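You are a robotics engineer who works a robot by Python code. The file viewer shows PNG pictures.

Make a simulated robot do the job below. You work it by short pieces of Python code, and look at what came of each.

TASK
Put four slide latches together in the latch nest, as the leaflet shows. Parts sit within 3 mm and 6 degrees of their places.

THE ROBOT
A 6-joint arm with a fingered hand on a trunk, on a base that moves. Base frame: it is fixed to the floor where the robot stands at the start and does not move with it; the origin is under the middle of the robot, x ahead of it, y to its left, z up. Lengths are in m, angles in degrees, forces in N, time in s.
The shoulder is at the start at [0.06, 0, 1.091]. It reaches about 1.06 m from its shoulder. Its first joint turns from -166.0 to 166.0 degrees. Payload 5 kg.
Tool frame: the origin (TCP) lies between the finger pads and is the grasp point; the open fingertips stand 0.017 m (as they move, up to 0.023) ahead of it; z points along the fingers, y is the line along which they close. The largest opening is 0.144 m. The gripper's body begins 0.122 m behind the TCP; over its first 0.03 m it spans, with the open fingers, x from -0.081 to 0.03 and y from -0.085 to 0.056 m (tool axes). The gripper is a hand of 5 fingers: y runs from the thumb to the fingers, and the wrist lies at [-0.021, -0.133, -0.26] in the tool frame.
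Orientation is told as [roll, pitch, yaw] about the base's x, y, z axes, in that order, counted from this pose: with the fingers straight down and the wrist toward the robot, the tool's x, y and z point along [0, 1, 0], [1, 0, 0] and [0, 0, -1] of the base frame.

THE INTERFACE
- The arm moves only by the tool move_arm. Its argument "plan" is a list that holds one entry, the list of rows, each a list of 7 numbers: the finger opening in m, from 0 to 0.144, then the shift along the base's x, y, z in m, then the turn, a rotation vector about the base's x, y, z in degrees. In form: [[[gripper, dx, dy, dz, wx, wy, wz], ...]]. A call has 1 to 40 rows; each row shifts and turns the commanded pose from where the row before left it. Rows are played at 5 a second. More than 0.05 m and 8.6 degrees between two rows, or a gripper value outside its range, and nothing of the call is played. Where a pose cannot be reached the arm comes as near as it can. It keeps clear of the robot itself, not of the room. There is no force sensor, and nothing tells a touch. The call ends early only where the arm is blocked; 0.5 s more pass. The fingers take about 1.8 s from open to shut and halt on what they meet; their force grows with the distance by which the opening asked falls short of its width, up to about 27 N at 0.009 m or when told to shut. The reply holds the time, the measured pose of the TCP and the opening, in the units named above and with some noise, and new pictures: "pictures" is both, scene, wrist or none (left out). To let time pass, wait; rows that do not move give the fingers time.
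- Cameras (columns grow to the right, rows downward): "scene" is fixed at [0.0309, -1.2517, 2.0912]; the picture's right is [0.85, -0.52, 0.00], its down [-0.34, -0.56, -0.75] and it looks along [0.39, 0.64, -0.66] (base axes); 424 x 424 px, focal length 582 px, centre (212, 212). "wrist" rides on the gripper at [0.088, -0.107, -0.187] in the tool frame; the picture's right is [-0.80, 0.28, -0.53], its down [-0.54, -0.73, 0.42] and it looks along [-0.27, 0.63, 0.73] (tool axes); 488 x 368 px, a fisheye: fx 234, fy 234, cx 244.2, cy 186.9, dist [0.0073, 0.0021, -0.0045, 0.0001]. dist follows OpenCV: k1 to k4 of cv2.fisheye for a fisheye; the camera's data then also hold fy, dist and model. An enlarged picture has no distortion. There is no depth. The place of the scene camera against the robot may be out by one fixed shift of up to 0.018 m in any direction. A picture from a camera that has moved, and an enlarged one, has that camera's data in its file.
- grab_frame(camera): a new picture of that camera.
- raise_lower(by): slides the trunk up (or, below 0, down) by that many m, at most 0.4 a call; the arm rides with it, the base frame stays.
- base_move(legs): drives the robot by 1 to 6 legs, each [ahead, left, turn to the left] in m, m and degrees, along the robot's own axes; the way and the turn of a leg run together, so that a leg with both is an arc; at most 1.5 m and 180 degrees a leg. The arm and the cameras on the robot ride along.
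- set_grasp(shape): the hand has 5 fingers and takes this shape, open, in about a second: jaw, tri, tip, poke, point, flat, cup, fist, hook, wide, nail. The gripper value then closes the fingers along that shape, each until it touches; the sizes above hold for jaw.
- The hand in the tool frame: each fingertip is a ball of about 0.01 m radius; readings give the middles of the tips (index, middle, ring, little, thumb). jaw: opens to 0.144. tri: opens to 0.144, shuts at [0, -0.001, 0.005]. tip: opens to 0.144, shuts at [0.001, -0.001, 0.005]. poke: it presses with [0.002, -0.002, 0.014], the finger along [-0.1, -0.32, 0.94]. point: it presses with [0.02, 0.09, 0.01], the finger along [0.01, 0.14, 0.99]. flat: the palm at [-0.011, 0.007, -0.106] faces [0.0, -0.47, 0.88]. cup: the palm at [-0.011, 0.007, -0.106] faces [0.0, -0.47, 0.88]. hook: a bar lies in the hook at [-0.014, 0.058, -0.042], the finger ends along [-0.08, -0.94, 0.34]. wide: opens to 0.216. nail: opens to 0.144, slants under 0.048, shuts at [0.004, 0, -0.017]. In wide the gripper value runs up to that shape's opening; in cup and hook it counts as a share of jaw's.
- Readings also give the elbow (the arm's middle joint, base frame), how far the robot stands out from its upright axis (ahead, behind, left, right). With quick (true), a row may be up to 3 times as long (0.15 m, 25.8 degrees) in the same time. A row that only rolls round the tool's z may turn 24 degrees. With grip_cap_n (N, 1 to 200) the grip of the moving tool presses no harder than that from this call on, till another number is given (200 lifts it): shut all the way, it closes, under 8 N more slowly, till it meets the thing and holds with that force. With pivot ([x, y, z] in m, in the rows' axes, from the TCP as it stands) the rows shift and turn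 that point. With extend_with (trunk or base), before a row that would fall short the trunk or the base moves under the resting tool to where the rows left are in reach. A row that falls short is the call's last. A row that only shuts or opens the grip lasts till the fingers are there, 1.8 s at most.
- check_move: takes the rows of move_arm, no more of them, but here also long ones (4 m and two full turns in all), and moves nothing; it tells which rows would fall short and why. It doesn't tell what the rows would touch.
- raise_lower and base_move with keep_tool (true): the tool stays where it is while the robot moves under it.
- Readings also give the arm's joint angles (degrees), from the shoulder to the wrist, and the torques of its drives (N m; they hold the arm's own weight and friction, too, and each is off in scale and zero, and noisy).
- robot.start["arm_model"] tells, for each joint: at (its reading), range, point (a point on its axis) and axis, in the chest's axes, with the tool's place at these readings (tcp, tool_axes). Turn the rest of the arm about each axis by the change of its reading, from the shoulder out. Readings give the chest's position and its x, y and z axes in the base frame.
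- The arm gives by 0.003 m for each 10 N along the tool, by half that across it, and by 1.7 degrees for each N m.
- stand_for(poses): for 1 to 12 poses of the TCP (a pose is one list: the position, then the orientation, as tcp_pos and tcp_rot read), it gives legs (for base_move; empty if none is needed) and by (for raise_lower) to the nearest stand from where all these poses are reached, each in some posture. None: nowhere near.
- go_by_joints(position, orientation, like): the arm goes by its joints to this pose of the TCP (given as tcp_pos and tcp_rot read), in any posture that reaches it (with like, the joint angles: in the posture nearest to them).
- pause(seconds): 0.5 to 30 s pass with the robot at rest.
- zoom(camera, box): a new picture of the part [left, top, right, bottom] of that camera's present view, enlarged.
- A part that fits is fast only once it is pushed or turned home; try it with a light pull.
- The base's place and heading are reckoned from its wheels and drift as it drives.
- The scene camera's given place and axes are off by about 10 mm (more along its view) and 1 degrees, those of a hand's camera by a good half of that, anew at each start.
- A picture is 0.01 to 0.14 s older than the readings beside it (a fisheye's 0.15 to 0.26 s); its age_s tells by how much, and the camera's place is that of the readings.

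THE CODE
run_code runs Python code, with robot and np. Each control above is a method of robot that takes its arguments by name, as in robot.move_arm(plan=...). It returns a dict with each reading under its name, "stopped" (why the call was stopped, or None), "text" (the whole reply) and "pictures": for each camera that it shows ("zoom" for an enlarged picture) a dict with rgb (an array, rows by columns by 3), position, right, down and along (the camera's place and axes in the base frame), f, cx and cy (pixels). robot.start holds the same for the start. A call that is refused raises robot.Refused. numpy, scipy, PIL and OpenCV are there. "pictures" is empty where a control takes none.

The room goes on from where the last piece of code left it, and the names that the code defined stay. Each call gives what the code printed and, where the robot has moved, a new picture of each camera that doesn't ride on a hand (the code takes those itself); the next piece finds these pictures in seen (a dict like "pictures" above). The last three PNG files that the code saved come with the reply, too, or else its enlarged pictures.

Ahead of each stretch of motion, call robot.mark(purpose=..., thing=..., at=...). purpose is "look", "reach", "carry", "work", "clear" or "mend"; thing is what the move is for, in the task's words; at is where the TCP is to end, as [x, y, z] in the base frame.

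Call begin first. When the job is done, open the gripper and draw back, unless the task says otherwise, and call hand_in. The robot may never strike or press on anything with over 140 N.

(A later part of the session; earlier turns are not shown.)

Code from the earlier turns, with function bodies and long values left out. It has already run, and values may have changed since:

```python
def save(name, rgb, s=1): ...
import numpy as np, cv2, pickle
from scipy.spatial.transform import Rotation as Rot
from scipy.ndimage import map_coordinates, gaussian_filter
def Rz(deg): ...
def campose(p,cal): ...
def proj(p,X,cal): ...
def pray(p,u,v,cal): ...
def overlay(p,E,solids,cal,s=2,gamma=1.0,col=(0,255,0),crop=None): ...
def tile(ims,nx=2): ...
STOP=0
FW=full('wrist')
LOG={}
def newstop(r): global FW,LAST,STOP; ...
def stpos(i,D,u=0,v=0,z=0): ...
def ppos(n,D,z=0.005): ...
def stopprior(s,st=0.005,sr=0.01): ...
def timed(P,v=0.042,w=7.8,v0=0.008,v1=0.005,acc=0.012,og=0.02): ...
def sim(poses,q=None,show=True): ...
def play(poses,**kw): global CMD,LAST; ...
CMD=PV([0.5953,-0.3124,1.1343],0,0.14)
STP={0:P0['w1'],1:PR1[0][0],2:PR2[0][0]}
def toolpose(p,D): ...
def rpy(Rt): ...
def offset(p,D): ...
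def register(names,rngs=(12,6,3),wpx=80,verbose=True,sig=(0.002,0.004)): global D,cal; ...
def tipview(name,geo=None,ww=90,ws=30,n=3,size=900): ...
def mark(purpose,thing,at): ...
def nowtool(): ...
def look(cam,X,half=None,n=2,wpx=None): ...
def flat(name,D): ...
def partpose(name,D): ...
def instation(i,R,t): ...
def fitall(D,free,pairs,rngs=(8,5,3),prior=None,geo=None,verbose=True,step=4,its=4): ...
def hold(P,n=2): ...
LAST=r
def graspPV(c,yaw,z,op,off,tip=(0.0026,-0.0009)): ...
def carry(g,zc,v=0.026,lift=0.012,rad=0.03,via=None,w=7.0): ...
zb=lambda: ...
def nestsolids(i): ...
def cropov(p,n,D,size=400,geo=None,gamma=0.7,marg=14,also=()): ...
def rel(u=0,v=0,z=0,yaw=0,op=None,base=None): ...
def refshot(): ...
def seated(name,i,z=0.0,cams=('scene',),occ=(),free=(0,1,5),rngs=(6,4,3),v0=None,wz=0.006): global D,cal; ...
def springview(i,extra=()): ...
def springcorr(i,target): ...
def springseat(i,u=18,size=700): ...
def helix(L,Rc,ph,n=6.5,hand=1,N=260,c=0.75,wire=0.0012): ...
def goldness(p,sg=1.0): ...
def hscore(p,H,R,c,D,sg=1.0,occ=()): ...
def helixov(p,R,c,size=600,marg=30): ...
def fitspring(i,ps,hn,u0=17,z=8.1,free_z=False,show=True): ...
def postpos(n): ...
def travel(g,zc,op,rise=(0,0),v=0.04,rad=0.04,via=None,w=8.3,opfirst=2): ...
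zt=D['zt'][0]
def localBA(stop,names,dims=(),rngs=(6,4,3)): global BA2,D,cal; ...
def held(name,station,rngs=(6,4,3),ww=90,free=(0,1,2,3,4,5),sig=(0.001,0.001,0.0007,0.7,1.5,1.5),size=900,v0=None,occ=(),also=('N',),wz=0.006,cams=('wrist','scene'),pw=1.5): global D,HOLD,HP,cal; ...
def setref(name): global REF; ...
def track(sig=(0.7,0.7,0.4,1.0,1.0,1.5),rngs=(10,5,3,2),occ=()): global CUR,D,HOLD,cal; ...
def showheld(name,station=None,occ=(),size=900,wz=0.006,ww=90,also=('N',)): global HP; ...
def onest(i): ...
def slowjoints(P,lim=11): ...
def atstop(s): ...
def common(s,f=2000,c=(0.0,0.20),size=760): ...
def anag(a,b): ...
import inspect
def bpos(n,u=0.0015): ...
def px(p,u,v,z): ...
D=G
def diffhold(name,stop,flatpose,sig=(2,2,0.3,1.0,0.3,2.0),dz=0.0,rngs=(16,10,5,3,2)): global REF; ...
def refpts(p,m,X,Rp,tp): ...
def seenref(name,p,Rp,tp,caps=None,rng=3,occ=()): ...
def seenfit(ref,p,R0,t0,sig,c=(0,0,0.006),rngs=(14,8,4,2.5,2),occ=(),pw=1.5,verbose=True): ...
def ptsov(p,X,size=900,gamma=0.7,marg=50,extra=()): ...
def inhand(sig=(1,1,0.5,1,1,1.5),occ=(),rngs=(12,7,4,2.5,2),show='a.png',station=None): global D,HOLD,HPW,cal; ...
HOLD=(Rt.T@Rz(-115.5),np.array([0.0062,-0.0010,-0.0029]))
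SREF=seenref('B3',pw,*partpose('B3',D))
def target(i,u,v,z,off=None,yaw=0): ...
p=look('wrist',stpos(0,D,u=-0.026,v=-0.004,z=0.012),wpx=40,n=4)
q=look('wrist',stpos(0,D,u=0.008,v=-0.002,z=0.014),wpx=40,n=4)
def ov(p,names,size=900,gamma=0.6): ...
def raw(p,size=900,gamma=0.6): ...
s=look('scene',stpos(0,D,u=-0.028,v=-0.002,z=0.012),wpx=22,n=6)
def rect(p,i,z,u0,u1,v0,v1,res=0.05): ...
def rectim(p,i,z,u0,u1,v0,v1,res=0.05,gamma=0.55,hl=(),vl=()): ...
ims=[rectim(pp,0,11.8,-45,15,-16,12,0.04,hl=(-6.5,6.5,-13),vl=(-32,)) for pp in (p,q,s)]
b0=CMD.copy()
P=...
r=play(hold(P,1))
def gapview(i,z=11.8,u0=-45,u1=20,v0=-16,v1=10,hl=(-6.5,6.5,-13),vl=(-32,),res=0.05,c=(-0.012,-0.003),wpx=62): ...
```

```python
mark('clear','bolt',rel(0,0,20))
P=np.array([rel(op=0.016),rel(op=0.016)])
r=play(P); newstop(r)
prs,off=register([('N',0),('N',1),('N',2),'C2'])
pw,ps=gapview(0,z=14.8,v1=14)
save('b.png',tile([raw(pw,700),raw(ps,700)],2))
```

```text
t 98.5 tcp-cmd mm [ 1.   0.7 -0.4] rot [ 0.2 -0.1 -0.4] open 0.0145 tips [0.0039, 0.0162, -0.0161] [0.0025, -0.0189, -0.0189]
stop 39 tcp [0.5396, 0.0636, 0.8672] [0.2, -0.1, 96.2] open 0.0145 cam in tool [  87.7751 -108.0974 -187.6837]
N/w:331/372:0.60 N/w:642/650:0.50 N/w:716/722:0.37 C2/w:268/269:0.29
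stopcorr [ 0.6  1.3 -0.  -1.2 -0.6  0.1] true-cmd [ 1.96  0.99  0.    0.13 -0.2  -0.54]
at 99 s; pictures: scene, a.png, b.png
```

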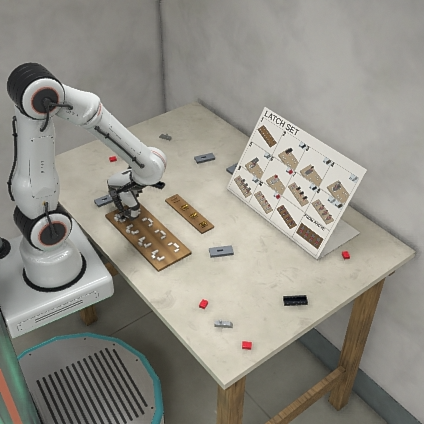

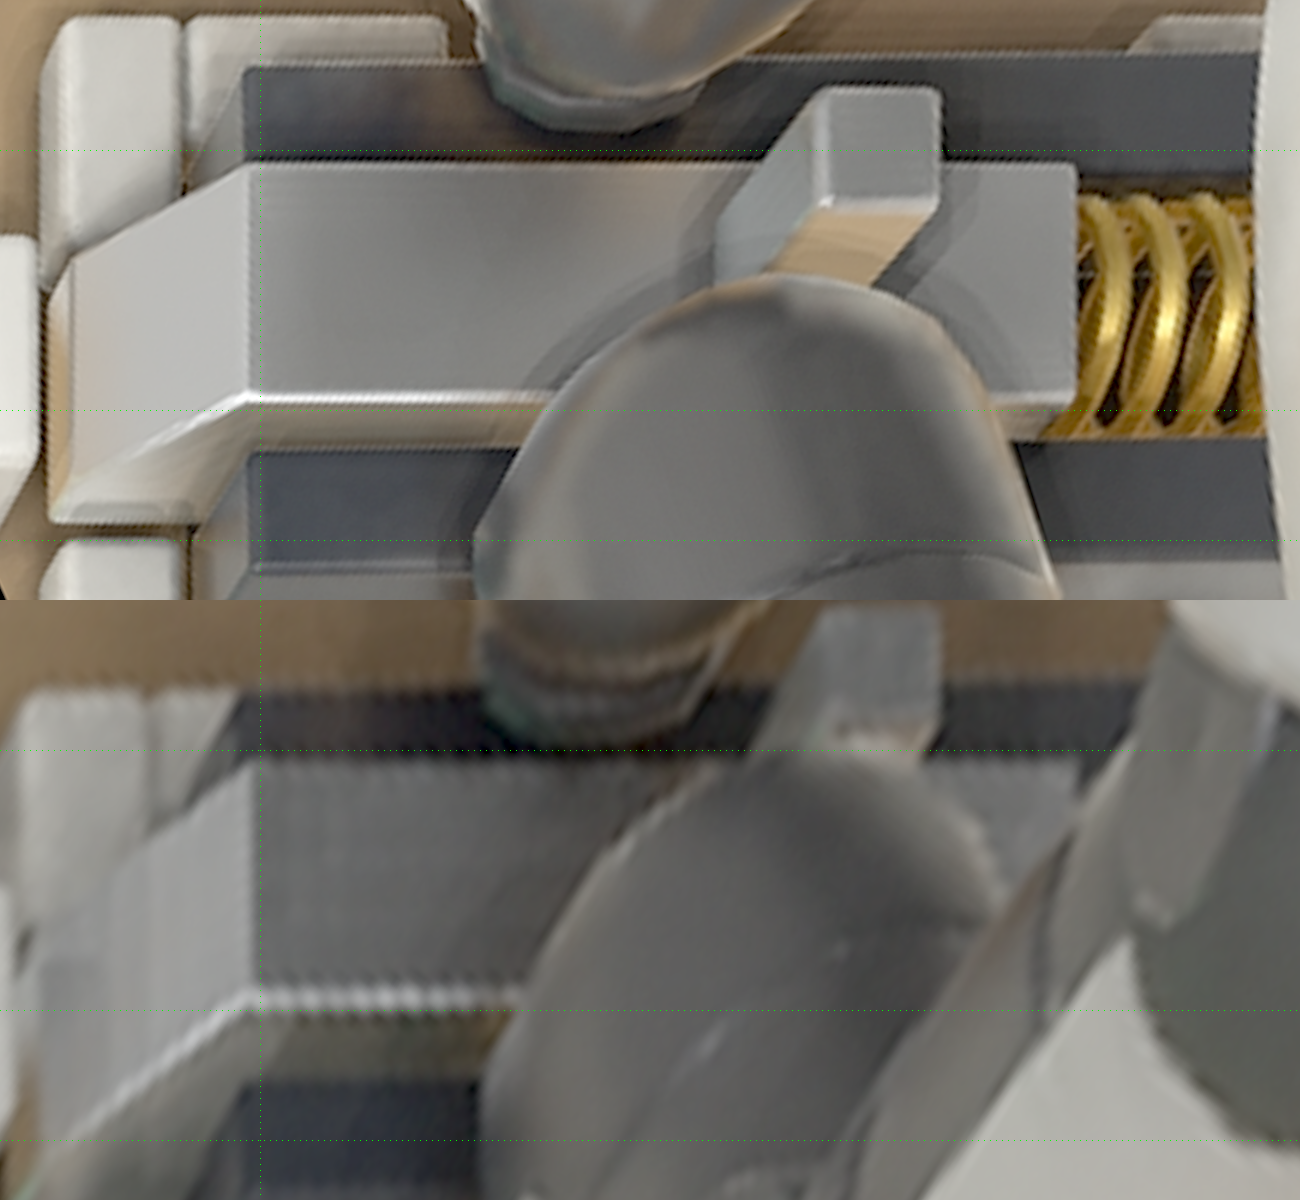

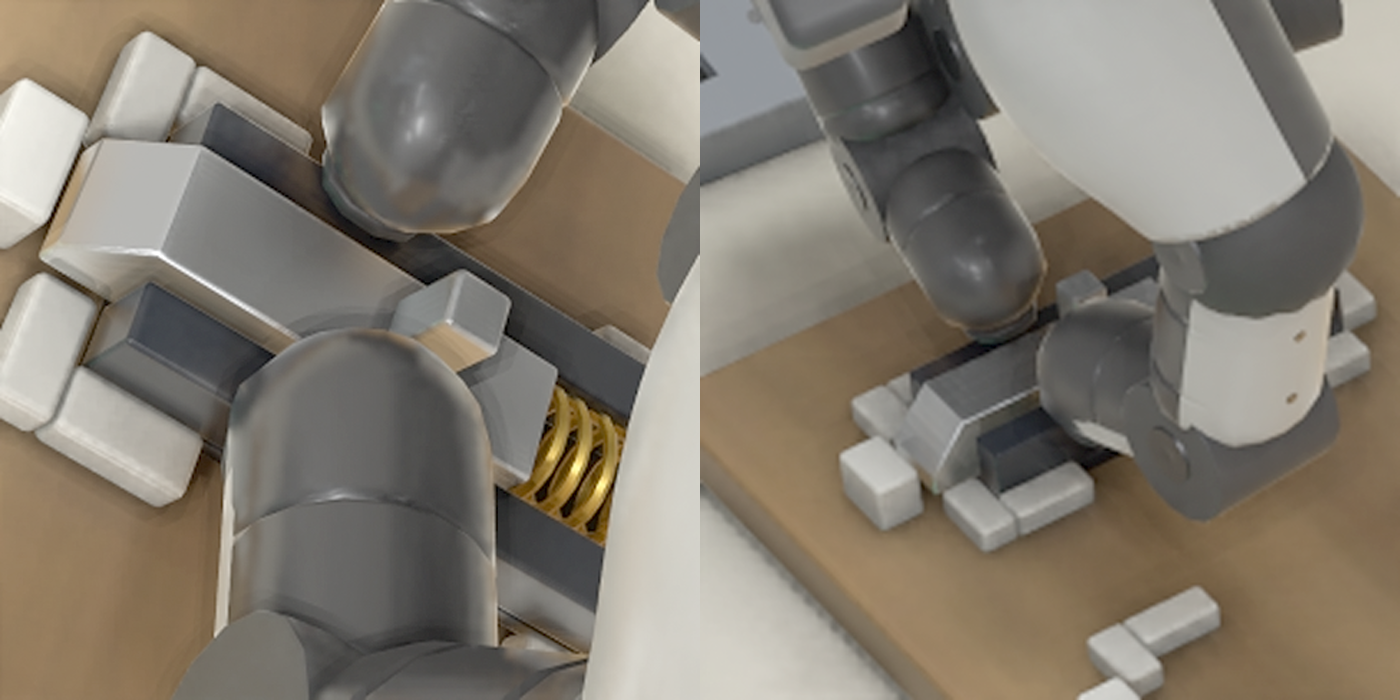

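```python
D['B']=np.array([0.0479,0.0118,0.0118,0.0073,0.0033,0.009,0.0057,0.0217])
D['#B3']=np.r_[stpos(0,D,-0.0152,-0.0002,0.003),0,0,D['@N'][2]-0.1]
ps_=seated('H3',0,cams=('wrist','scene'),occ=('B3',),v0=np.r_[stpos(0,D,0.0003,-0.0001,0),0,0,D['@N'][2]+0.6],rngs=(4,3,2))
save('a.png',tile([cropov(p,'H3',D,700,gamma=0.6,marg=40,also=('B3',)) for p in ps_],2))
def cpos(n,u=0.001): return ppos(n,D,0)+Rz(D['@'+n][2])@np.array([u,0,0])
g=graspPV(cpos('C2'),D['@C2'][2]+90,zt+0.012,0.042,np.array([0.002,0.0012,-0.0005,0,0,-0.45,0]),tip=(0.0033,-0.0007)); print(g)
P=hold(travel(g,0.893,0.042,v=0.03,rad=0.02,opfirst=2),1); sim(P); print(np.round(P,4))
```

```text
H3/w:111/114:0.39 H3/s:38/45:0.19
H3 in station [0.32 0.27 0.   0.   0.   0.92]
[ 0.5247  0.1742  0.8617  0.      0.     91.978   0.042 ]
rows 11 ikerr 0.0 max step [5. 2. 0. 4. 4. 4.] end q [ -24.    3.  143.   54.   44. -135.] min [ -24.   -2.  142.   33.   44. -148.] max [  -4.    3.  143.   54.   61. -129.]
[[ 0.5386  0.0629  0.8737  0.      0.     96.5639  0.016 ]
 [ 0.5384  0.0647  0.8868  0.      0.     96.4895  0.016 ]
 [ 0.536   0.0837  0.893   0.      0.     95.7036  0.0247]
 [ 0.5327  0.1104  0.893   0.      0.     94.6046  0.0333]
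 [ 0.5294  0.1362  0.893   0.      0.     93.5435  0.042 ]
 [ 0.5268  0.1576  0.8929  0.      0.     92.6618  0.042 ]
 [ 0.5249  0.1722  0.8857  0.      0.     92.0596  0.042 ]
 [ 0.5247  0.1742  0.8734  0.      0.     91.978   0.042 ]
 [ 0.5247  0.1742  0.8653  0.      0.     91.978   0.042 ]
 [ 0.5247  0.1742  0.8617  0.      0.     91.978   0.042 ]
 [ 0.5247  0.1742  0.8617  0.      0.     91.978   0.042 ]]
at 99 s; pictures: a.png
```

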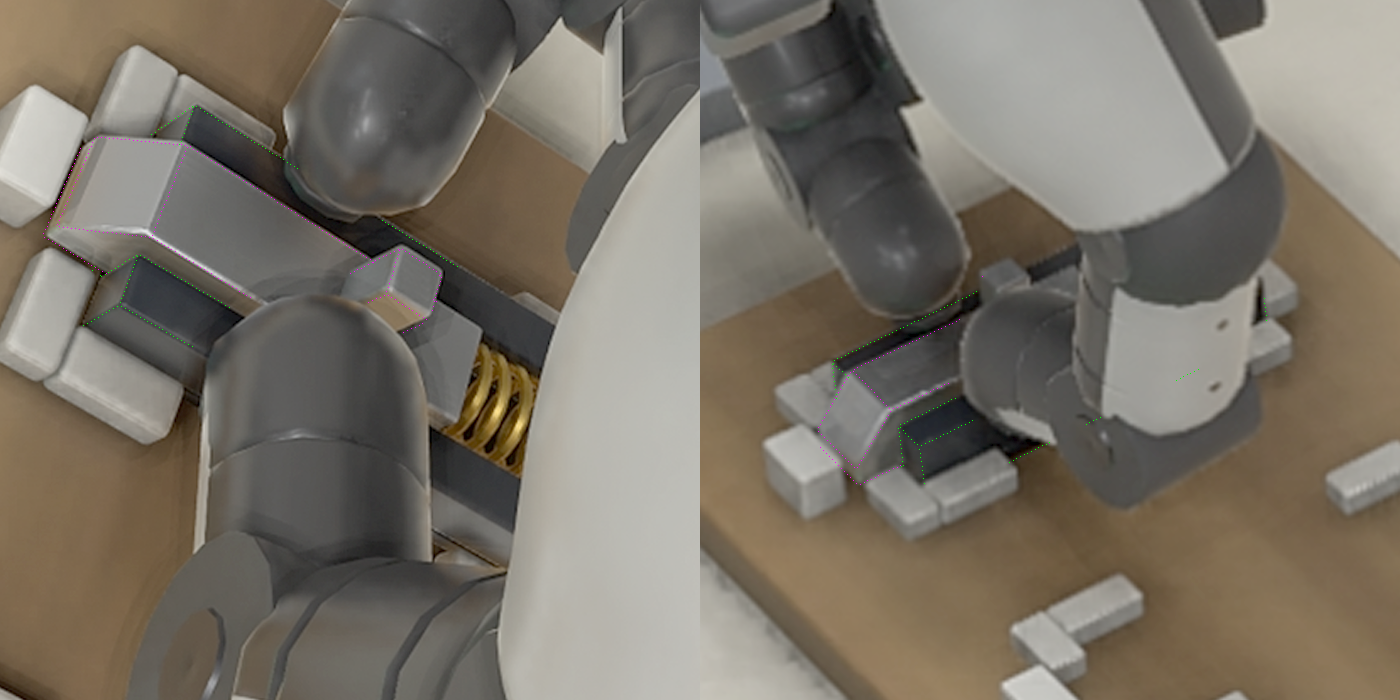

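```python
r=play(P[:2]) if False else None
mark('reach','cover',[*cpos('C2')[:2],zt-0.0045])
r=play(P); newstop(r)
prs,off=register(['C2',('N',0),('N',1),'H2','K1'])
Rt,tt=nowtool(); print('tool',tt,rpy(Rt),'height over table',(tt[2]-zt)*1000)
print('cover in tool',Rt.T@(cpos('C2')-tt)*1000, 'yaw rel',D['@C2'][2]+90-rpy(Rt)[2])
tv=tipview('C2',ww=110,ws=50); save('w.png',FW['rgb'],2)
```

```text
t 100.9 tcp-cmd mm [ 0.2  0.9 -1.6] rot [ 0.3  0.2 -0.2] open 0.0391 tips [0.0022, 0.0322, -0.0161] [0.0028, -0.0322, -0.0169]
stop 40 tcp [0.5249, 0.1751, 0.8601] [0.3, 0.2, 91.8] open 0.0391 cam in tool [  85.2787 -107.2655 -188.5828]
C2/w:307/335:0.37 N/w:673/727:0.62 N/w:531/557:0.54 H2/w:353/353:0.30 K1/w:0/0:0.00
stopcorr [-0.4  1.2 -0.2 -0.8  2.8  2. ] true-cmd [ 1.75  1.69 -0.93  0.38  0.29 -0.16]
tool [0.5264 0.1759 0.8607] [ 0.381   0.2873 91.8169] height over table 11.565083711300272
cover in tool [ 2.992  -1.1256 11.591 ] yaw rel -0.2889286972147147
at 101 s; pictures: scene, b.png, w.png
```

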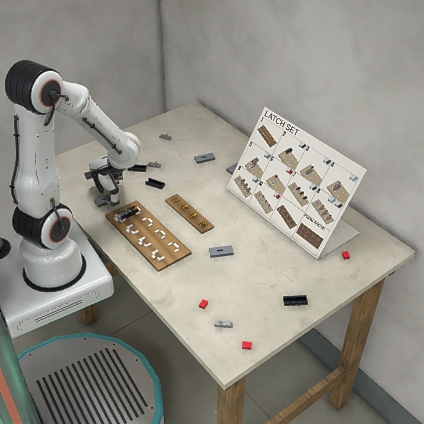

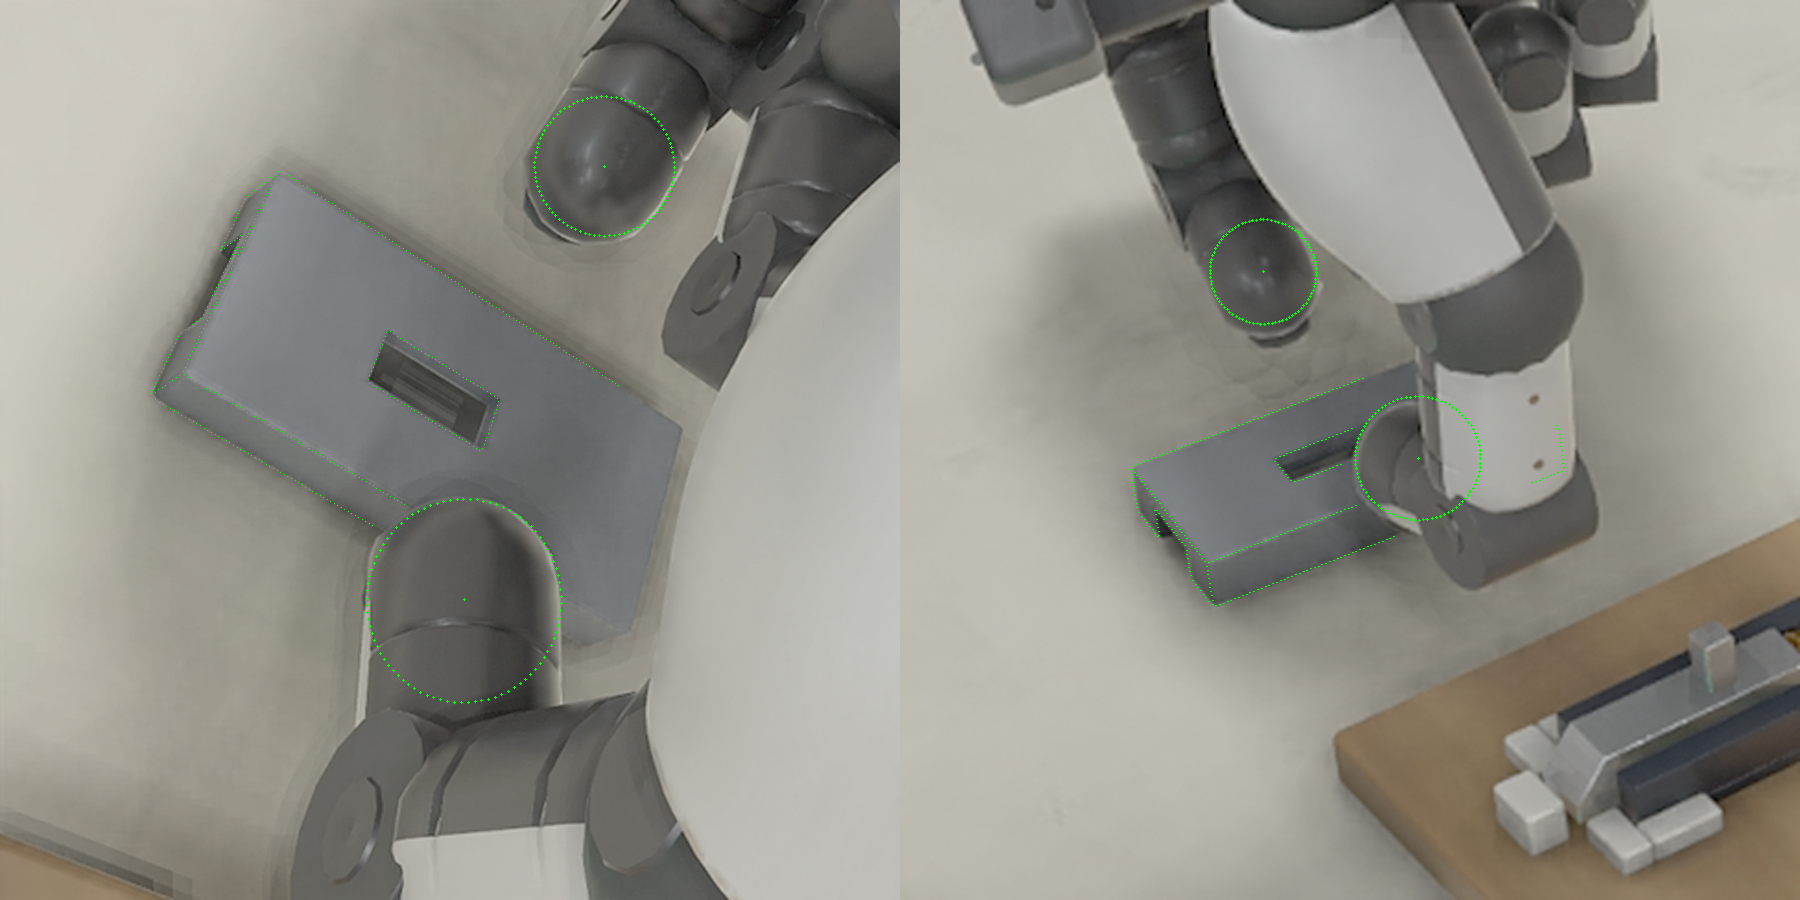

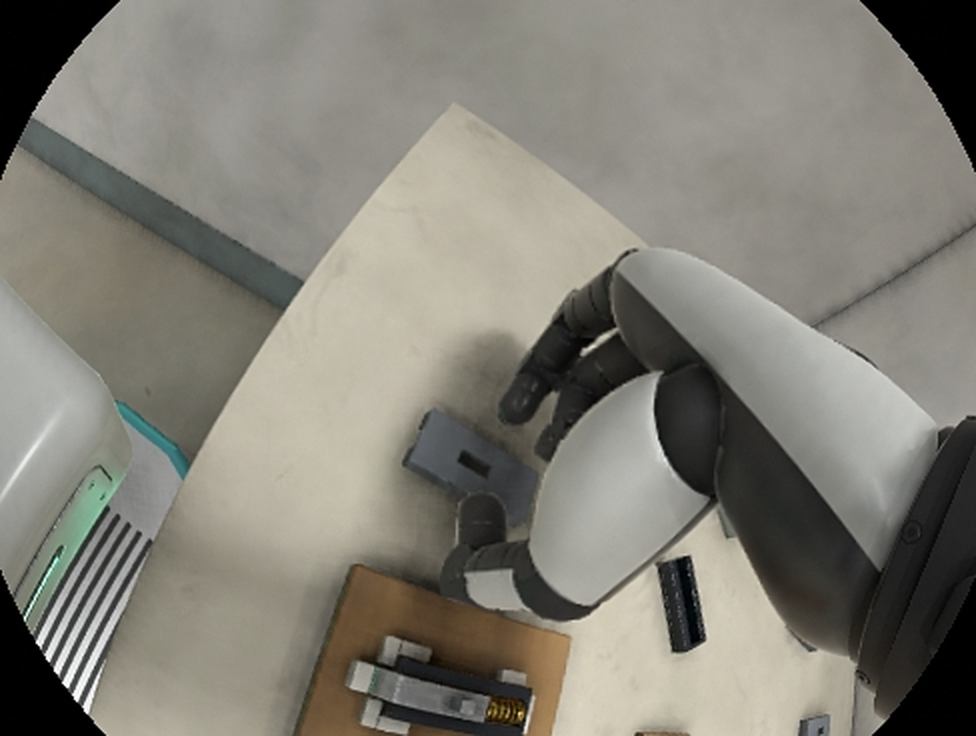

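```python
pw=look('wrist',stpos(0,D,z=0.012),wpx=75,n=4); psn=look('scene',stpos(0,D,z=0.012),wpx=50,n=5)
for p in (pw,psn): p['occ']=nestsolids(0)+flat('B3',D)[1]
D=fitall(D,[('#H3',[0,1,5])],[(pw,'H3'),(psn,'H3')],(4,3,2),step=3); print('H3',np.round(instation(0,*partpose('H3',D)),2))
for p in (pw,psn): p['occ']=nestsolids(0)+flat('H3',D)[1]
D=fitall(D,[('#B3',[0,1,5])],[(pw,'B3'),(psn,'B3')],(4,3,2),step=3); print('B3',np.round(instation(0,*partpose('B3',D)),2)); cal=D
save('a.png',np.vstack([rectim(pp,0,11.8,-50,42,-20,20,0.07,hl=(-6.5,6.5,-13,13),vl=(-32,32)) for pp in (pw,psn)]))
def tri2(obs):
    A=np.zeros((3,3));b=np.zeros(3)
    for p,u,v in obs:
        o,d=pray(p,u,v,D); M=np.eye(3)-np.outer(d,d); A+=M; b+=M@o
    return np.linalg.solve(A,b)
sw=900/tv['wrist']['rgb'].shape[0]; ss=900/tv['scene']['rgb'].shape[0]
K=tri2([(tv['wrist'],352/sw,812/sw),(tv['scene'],552/ss,538/ss)]); print('knuckle disc in tool',Rt.T@(K-tt)*1000)
```

```text
H3/w:675/683:0.50 H3/s:197/230:0.46
H3 [0.48 0.04 0.   0.   0.   0.7 ]
B3/w:448/464:0.32 B3/s:106/112:0.58
B3 [-15.24  -0.23   3.     0.     0.    -0.07]
knuckle disc in tool [  9.2596 -59.4207 -20.4742]
at 101 s; pictures: a.png
```

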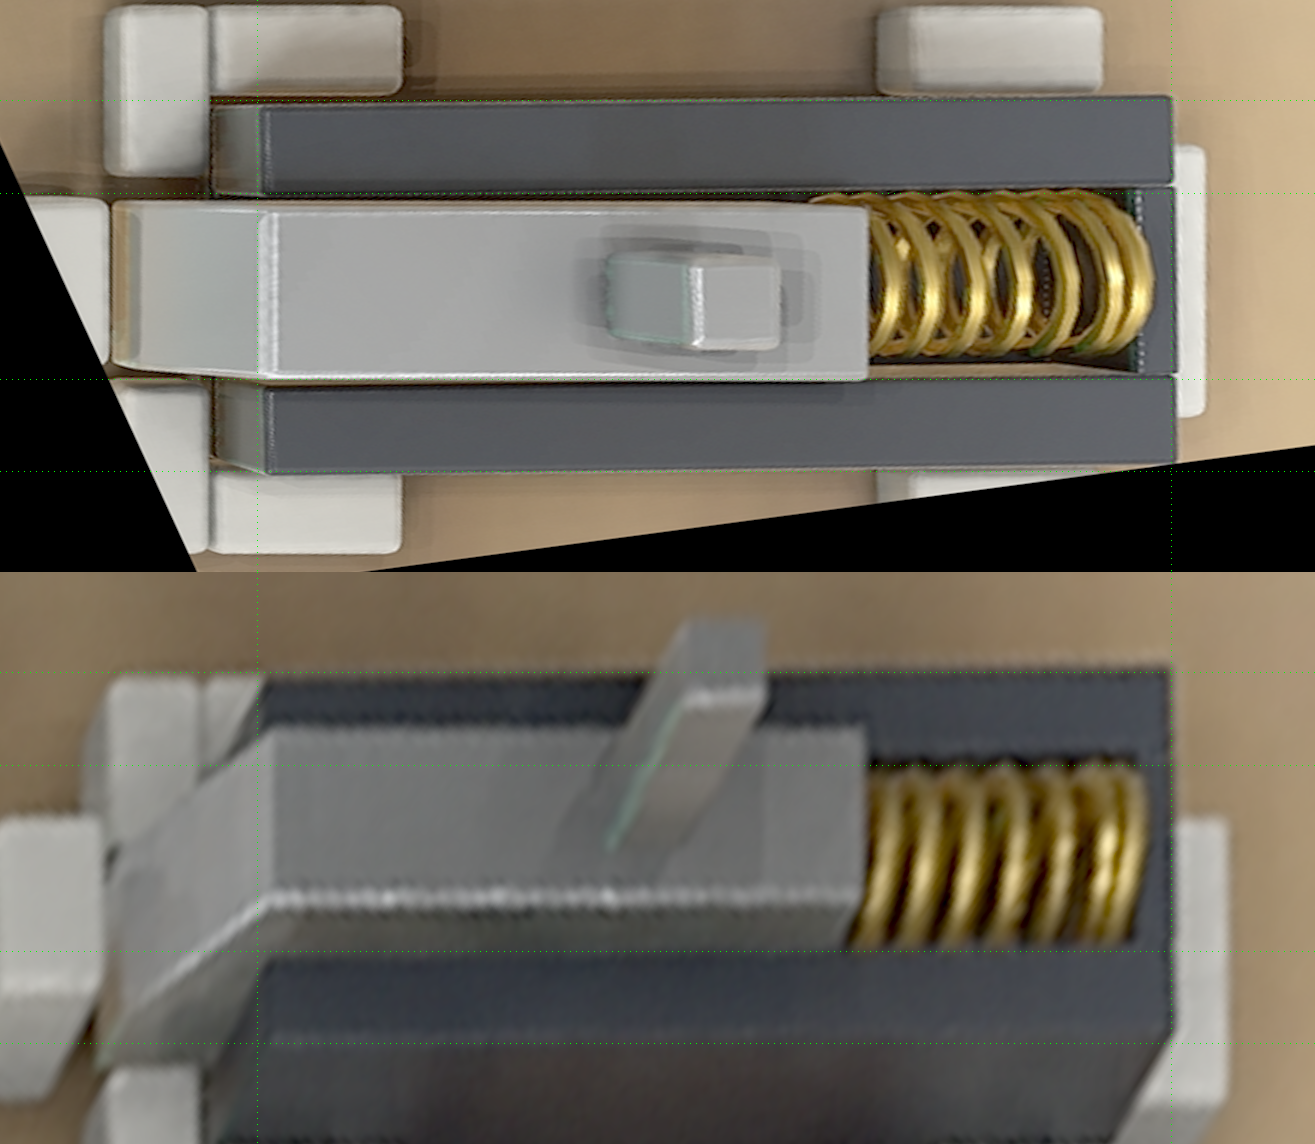

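```python
off=offset(STP[STOP],D)
g=graspPV(cpos('C2'),D['@C2'][2]+90,zt-0.0042,0.038,off*[1,1,1,0,0,1,0],tip=(0.0030,-0.0010)); print(g,CMD)
P=timed(np.linspace(CMD,g,50),v=0.007,v0=0.004,v1=0.002,acc=0.004); P[:,6]=0.038; P=hold(P,1)
pC=[q for q,n in LOG[STOP]['prs'] if n=='C2'][0]
r=play(P); newstop(r)
prs,off=register(['C2',('N',0),('N',1),'H2'])
Rt,tt=nowtool(); print('tool',tt,rpy(Rt),'height over table',(tt[2]-zt)*1000)
print('cover in tool',Rt.T@(cpos('C2')-tt)*1000, 'yaw rel',D['@C2'][2]+90-rpy(Rt)[2])
tv=tipview('C2',ww=110,ws=50)
```

```text
[ 0.5246  0.174   0.8459  0.      0.     91.689   0.038 ] [ 0.5247  0.1742  0.8617  0.      0.     91.978   0.042 ]
t 102.2 tcp-cmd mm [ 0.9  1.5 -0.9] rot [ 0.1  0.  -0.5] open 0.0389 tips [0.0016, 0.0307, -0.0159] [0.0032, -0.03, -0.0177]
stop 41 tcp [0.5255, 0.1755, 0.845] [0.1, 0.0, 91.2] open 0.0389 cam in tool [  86.4032 -107.621  -189.2495]
C2/w:317/339:0.41 N/w:579/656:0.58 N/w:495/543:0.60 H2/w:306/306:0.40
stopcorr [ 0.3  1.  -1.4  0.1  0.2  0.8] true-cmd [ 2.17  2.23 -0.44  0.09 -0.06 -0.43]
tool [0.5268 0.1762 0.8454] [ 0.0893 -0.0649 91.2623] height over table -3.702180483194817
cover in tool [ 3.432  -1.5375 -3.6986] yaw rel 0.26564549712553287
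at 102 s; pictures: scene, b.png
```

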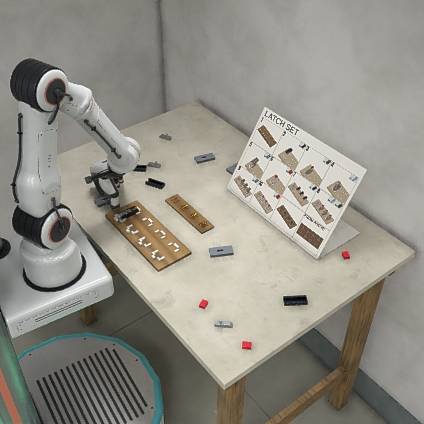

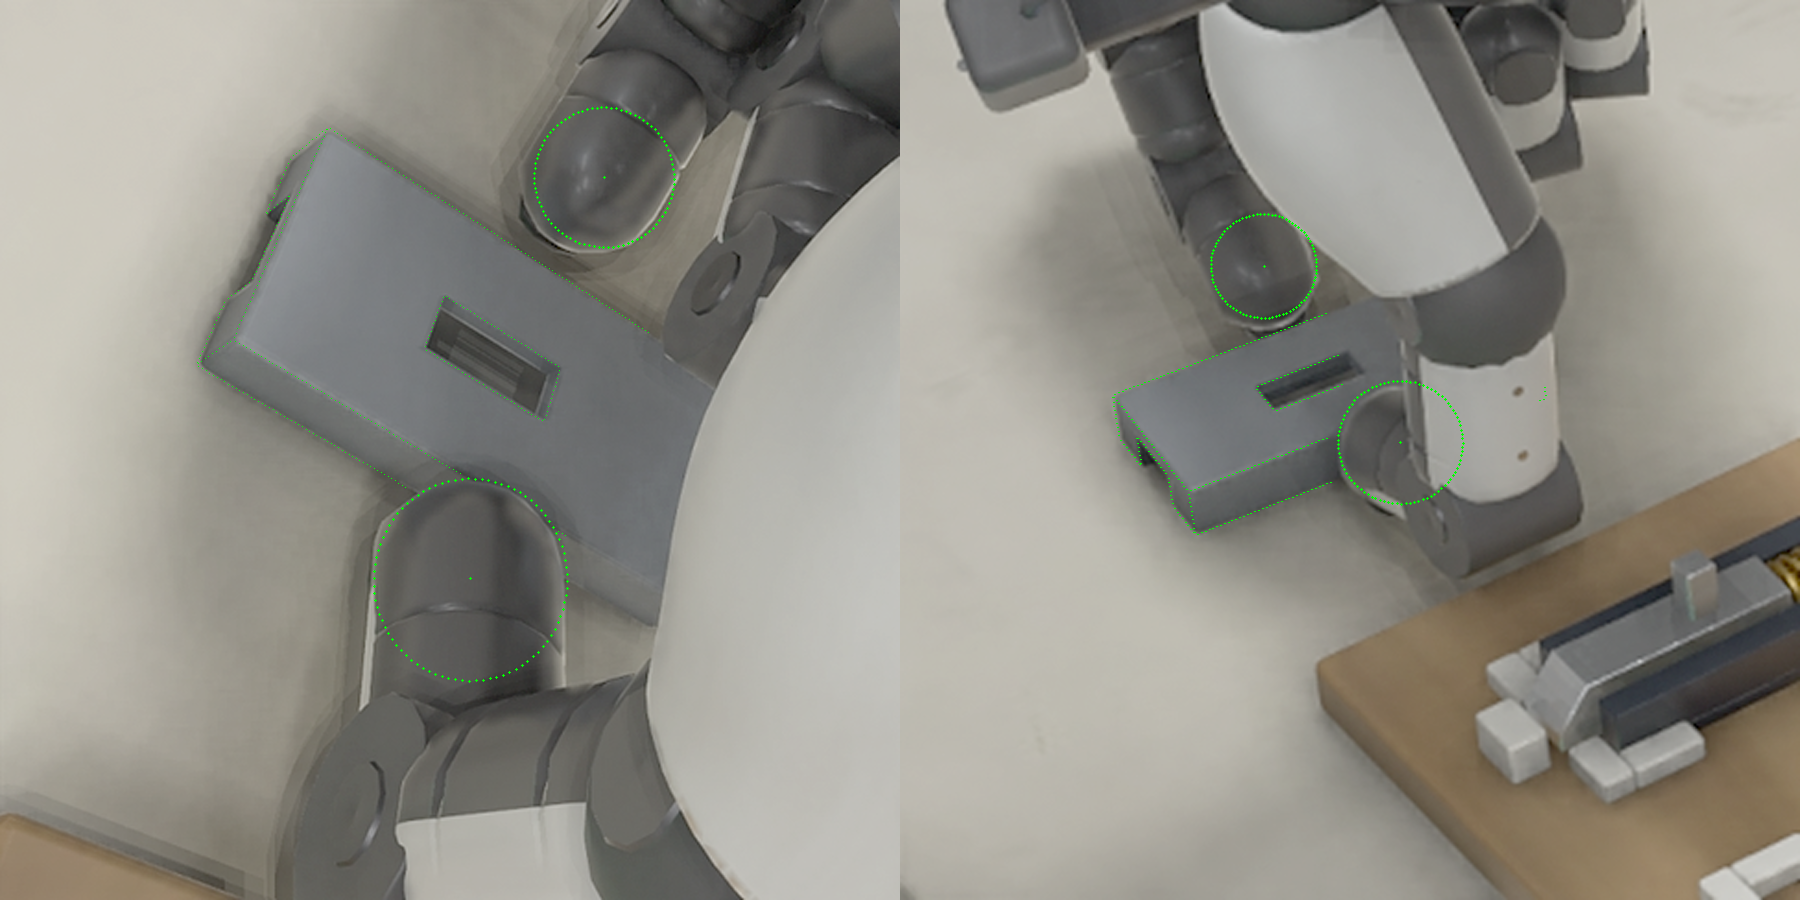

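```python
def freeref(name,wpx=100):
    global SREF,HOLD
    Rt,tt=nowtool(); Rp,tp=partpose(name,D); p=look('wrist',tp+[0,0,0.006],wpx=wpx,n=4)
    SREF=seenref(name,p,Rp,tp); HOLD=(Rt.T@Rp,Rt.T@(tp-tt)); return Rp,tp
Rp0,tp0=freeref('C2')
g=CMD.copy(); g[6]=0
r=play([g,g],grip_cap_n=10); newstop(r)
prs,off=register([('N',0),('N',1),'H2'])
Rt,tt=nowtool(); print('height over table',(tt[2]-zt)*1000)
for sig in [(3,3,0.05,0.05,0.05,3),(3,3,0.5,2,1,3)]:
    HOLD=(Rt.T@Rp0,Rt.T@(tp0-tt)); x=inhand(sig,rngs=(16,10,5,3,2))
```

```text
t 103.7 tcp-cmd mm [ 1.1  1.8 -0.9] rot [ 0.2 -0.1 -0.3] open 0.0265 tips [0.0038, 0.0227, -0.0157] [0.0025, -0.0261, -0.0176]
stop 42 tcp [0.5257, 0.1758, 0.845] [0.2, -0.1, 91.4] open 0.0265 cam in tool [  87.1951 -106.9937 -185.2838]
N/w:589/645:0.43 N/w:513/542:0.42 H2/w:288/288:0.38
stopcorr [-0.2  0.3 -0.3 -2.  -4.3  1.2] true-cmd [ 2.74  1.82 -2.83 -0.26 -0.   -0.3 ]
height over table -6.0909228063379395
change (mm,deg, part axes) [-0.17 -0.41 -0.01 -0.01 -0.    0.56] n 241 / 301 med 0.44
in tool [ 5.14 -1.53 -6.11] world [ 0.5222  0.1741  0.8491 -0.0085 -0.0015  2.0904]
change (mm,deg, part axes) [-0.04 -0.24 -0.37 -0.81 -0.18  0.47] n 240 / 301 med 0.19
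in tool [ 4.99 -1.44 -5.74] world [ 0.5224  0.1742  0.8488 -0.8073 -0.1795  1.9949]
at 104 s; pictures: scene, a.png
```

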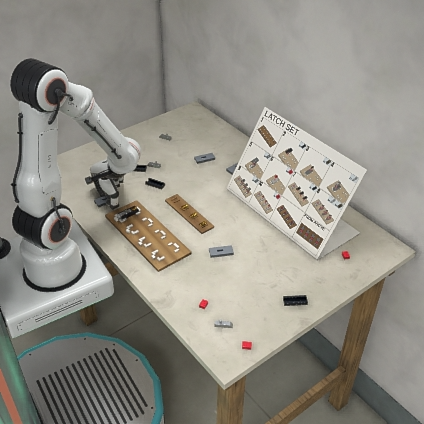

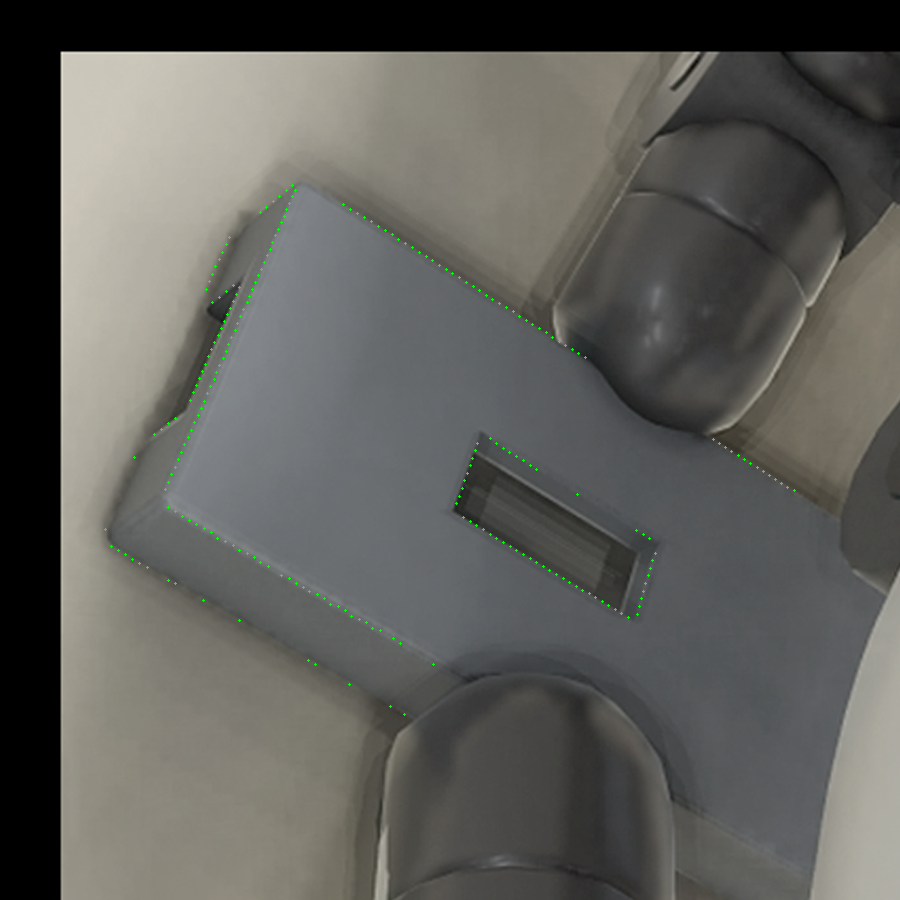

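```python
Rt41,tt41=toolpose(STP[41],D); H41=(Rt41.T@Rp0,Rt41.T@(tp0-tt41)); print(H41[1]*1000)
for sig in [(3,3,0.1,0.1,0.1,3),(3,3,1,2,1,3),(5,5,5,5,5,5)]:
    HOLD=(H41[0].copy(),H41[1].copy()); x=inhand(sig,rngs=(16,10,5,3,2))
print([ (s,np.round(D['stop',s]*1000,1)) for s in (41,42)])
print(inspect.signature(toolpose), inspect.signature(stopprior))
for s in (40,41,42):
    print(s,np.round(campose(STP[s],D)[1],4),np.round(Rot.from_matrix(campose(STP[s],D)[0]).as_rotvec(degrees=True),2), np.round(STP[s]['position'],4))
```

```text
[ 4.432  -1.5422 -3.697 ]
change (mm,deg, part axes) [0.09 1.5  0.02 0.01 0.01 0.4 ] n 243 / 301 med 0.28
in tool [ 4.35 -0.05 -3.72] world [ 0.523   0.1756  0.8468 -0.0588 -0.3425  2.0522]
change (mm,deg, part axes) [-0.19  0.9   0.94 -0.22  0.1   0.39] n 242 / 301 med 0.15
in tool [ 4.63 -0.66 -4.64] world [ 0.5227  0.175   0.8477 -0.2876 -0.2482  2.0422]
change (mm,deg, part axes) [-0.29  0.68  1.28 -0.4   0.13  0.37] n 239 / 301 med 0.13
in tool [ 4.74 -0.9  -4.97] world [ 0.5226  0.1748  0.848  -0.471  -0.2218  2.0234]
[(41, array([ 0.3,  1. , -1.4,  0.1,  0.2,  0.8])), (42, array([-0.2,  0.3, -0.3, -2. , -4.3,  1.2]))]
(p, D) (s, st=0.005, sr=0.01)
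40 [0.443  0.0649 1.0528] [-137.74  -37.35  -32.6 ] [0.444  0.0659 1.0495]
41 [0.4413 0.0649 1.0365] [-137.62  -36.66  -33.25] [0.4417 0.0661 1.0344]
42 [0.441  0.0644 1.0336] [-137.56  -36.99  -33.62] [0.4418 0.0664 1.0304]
at 104 s; pictures: a.png
```

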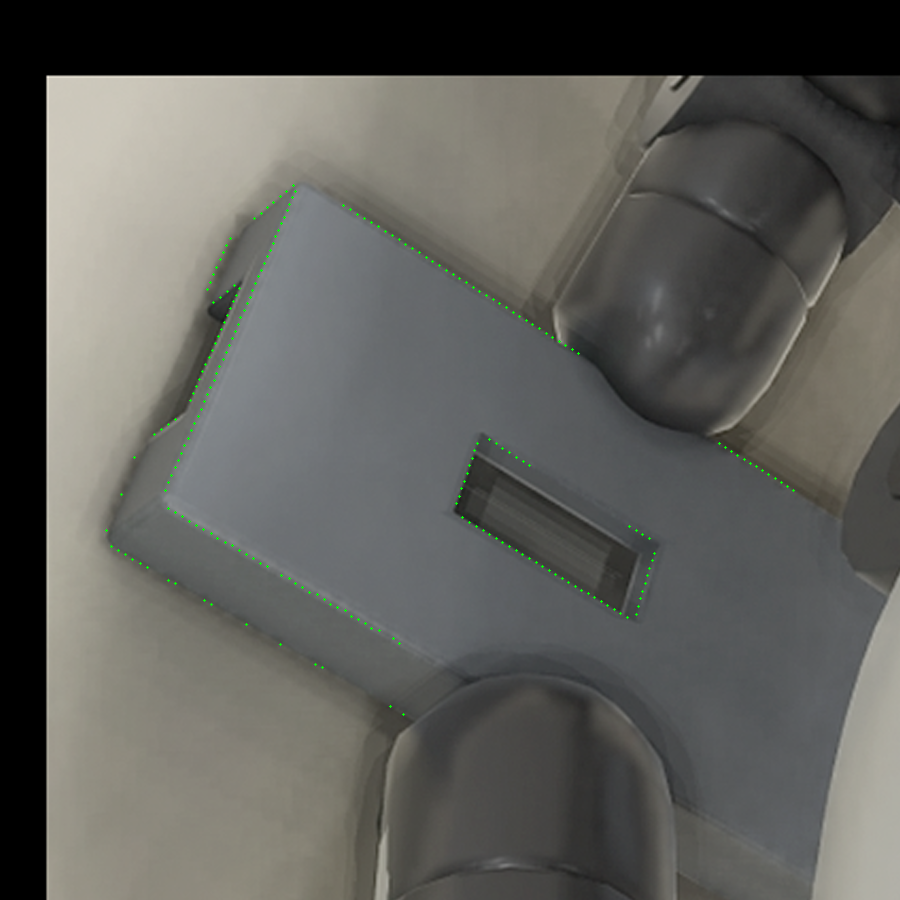

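```python
HOLD=(HOLD[0],np.array([0.00475,-0.0009,-0.005]))
offN=np.array([0.002,0.0012,-0.0006,0,0,-0.45,0])
gN=target(0,0.3,0.0,19.5,off=offN,yaw=0.7); print(gN)
mark('carry','cover',target(0,0.3,0.0,7.6,off=offN,yaw=0.7))
P=hold(carry(gN,zb()+0.027,v=0.022,rad=0.012),1); sim(P); print(np.round(P[:,:3],4))
r=play(P); newstop(r)
prs,off=register([('N',0),('N',1),('N',2),('N',3)])
x=inhand((1,1,1,2,2,2),station=0,show=None)
showheld('C2',0,occ=('H3','B3'),ww=110)
```

```text
[ 0.5543  0.0653  0.8755  0.      0.     96.5398  0.    ]
rows 13 ikerr 0.0 max step [4. 3. 1. 4. 3. 4.] end q [  -4.    3.  141.   35.   60. -146.] min [ -24.   -1.  140.   33.   42. -146.] max [  -4.    6.  143.   59.   61. -130.]
[[0.5246 0.174  0.8505]
 [0.5246 0.174  0.8605]
 [0.5246 0.174  0.8758]
 [0.5281 0.1614 0.8874]
 [0.5335 0.1413 0.8874]
 [0.539  0.1212 0.8874]
 [0.5441 0.1026 0.8874]
 [0.5483 0.0872 0.8874]
 [0.5517 0.075  0.8874]
 [0.554  0.0664 0.8846]
 [0.5543 0.0653 0.8786]
 [0.5543 0.0653 0.8755]
 [0.5543 0.0653 0.8755]]
t 106.7 tcp-cmd mm [ 1.3  1.7 -1.4] rot [ 0.  -0.1 -0.4] open 0.0265 tips [0.0038, 0.0227, -0.0157] [0.0025, -0.0261, -0.0176]
stop 43 tcp [0.5556, 0.067, 0.8741] [0.0, -0.1, 96.1] open 0.0265 cam in tool [  84.8245 -107.3668 -188.6877]
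N/w:365/461:0.56 N/w:615/644:0.50 N/w:743/746:0.32 N/w:776/779:0.45
stopcorr [-0.7 -0.3  0.1  1.9  0.5 -0. ] true-cmd [ 2.6   2.19  0.1   0.18 -0.38 -0.42]
change (mm,deg, part axes) [ 0.28  0.13 -0.33  0.27 -0.4   0.46] n 266 / 301 med 0.25
in tool [ 4.43 -0.75 -4.67] world [ 0.5526  0.0663  0.8803  0.1765 -0.1822  7.2152]
in station [ 1.34  1.04 19.89  0.18 -0.18  1.19]
in station [ 1.34  1.04 19.89  0.18 -0.18  1.19]
at 107 s; pictures: scene, b.png
```

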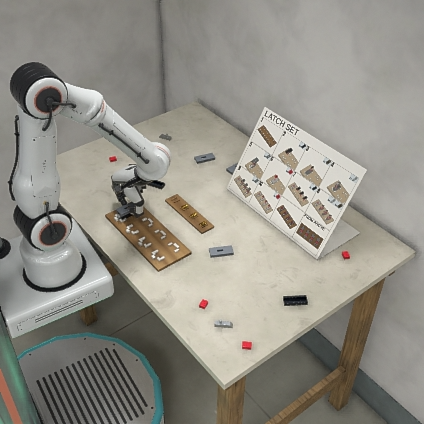

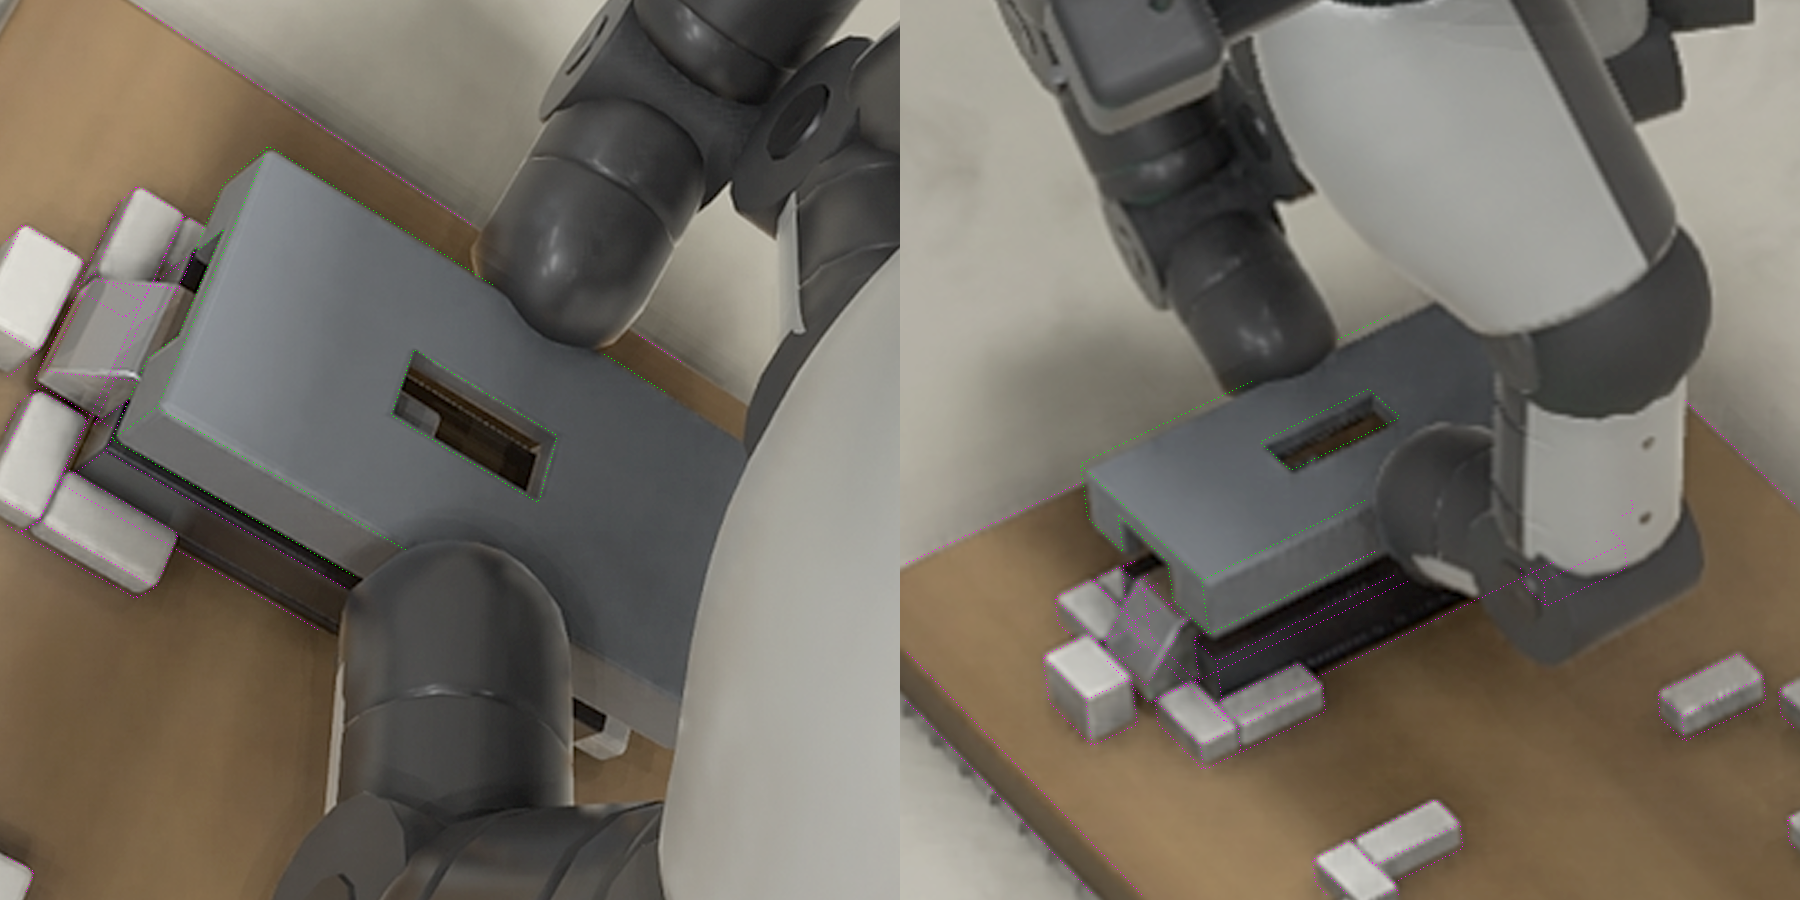

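```python
def edgepk(pp,i,z,u0,u1,v0,v1,axis='v',thr=0.15):
    a,us,vs=rect(pp,i,z,u0,u1,v0,v1); g=np.sqrt(np.clip(a,0,255)+4); pr=g.mean(1) if axis=='v' else g.mean(0); xs=vs if axis=='v' else us
    d=np.linalg.norm(np.gradient(gaussian_filter(pr,(3,0)),axis=0),axis=1)
    return [(round(float(xs[k]),2),round(float(d[k]),2)) for k in range(1,len(d)-1) if d[k]>=d[k-1] and d[k]>d[k+1] and d[k]>thr*d.max()]
pw=look('wrist',stpos(0,D,u=-0.008,z=0.025),wpx=100,n=4); ps=look('scene',stpos(0,D,z=0.025),wpx=50,n=6)
z=30.1
save('a.png',np.vstack([rectim(pp,0,z,-45,38,-32,22,0.07,hl=(-16,16,-4,4),vl=(-35,35,-12.3,6.1)) for pp in (pw,ps)]))
for nm,pp in (('w',pw),('s',ps)):
    print(nm,'far edge',edgepk(pp,0,z,-32,-22,12,21),edgepk(pp,0,z,-20,-12,12,21),edgepk(pp,0,z,12,20,12,21))
    print(nm,'slot v',edgepk(pp,0,z,-8,2,-7,8)); print(nm,'slot u',edgepk(pp,0,z,-16,11,-1,2,'u')); print(nm,'front',edgepk(pp,0,z,-38,-30,10,15,'u'))
    print(nm,'near bottom',edgepk(pp,0,z-10.2,-33,-25,-20,-11))
```

```text
w far edge [(16.2, 0.55)] [(16.45, 0.36)] [(20.65, 0.03), (19.3, 0.03), (18.1, 0.04), (17.25, 0.17)]
w slot v [(4.7, 0.21), (3.0, 0.68), (2.05, 0.41), (1.65, 0.51), (1.2, 0.16), (0.35, 0.12), (-0.15, 0.32), (-1.9, 0.11), (-2.7, 0.68)]
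w slot u [(-10.9, 0.8), (-5.8, 0.22), (2.65, 0.15), (5.8, 0.88), (7.2, 0.24), (7.65, 0.16)]
w front [(-37.7, 0.05), (-35.65, 0.08), (-34.55, 0.11), (-33.85, 0.21), (-32.9, 0.04)]
w near bottom [(-15.45, 0.94), (-16.4, 0.5), (-16.8, 0.26), (-17.15, 0.33)]
s far edge [(20.15, 0.01), (16.5, 0.01), (14.5, 0.05)] [(20.55, 0.01), (19.65, 0.01), (18.9, 0.01), (15.1, 0.06)] [(15.7, 0.28), (14.6, 0.05)]
s slot v [(3.2, 0.13), (1.15, 0.11), (-0.65, 0.08), (-3.8, 0.24)]
s slot u [(-11.1, 0.34), (5.4, 0.11), (6.85, 0.12)]
s front [(-35.7, 0.07), (-34.2, 0.14)]
s near bottom [(-17.05, 0.47), (-17.95, 0.09)]
at 107 s; pictures: a.png
```

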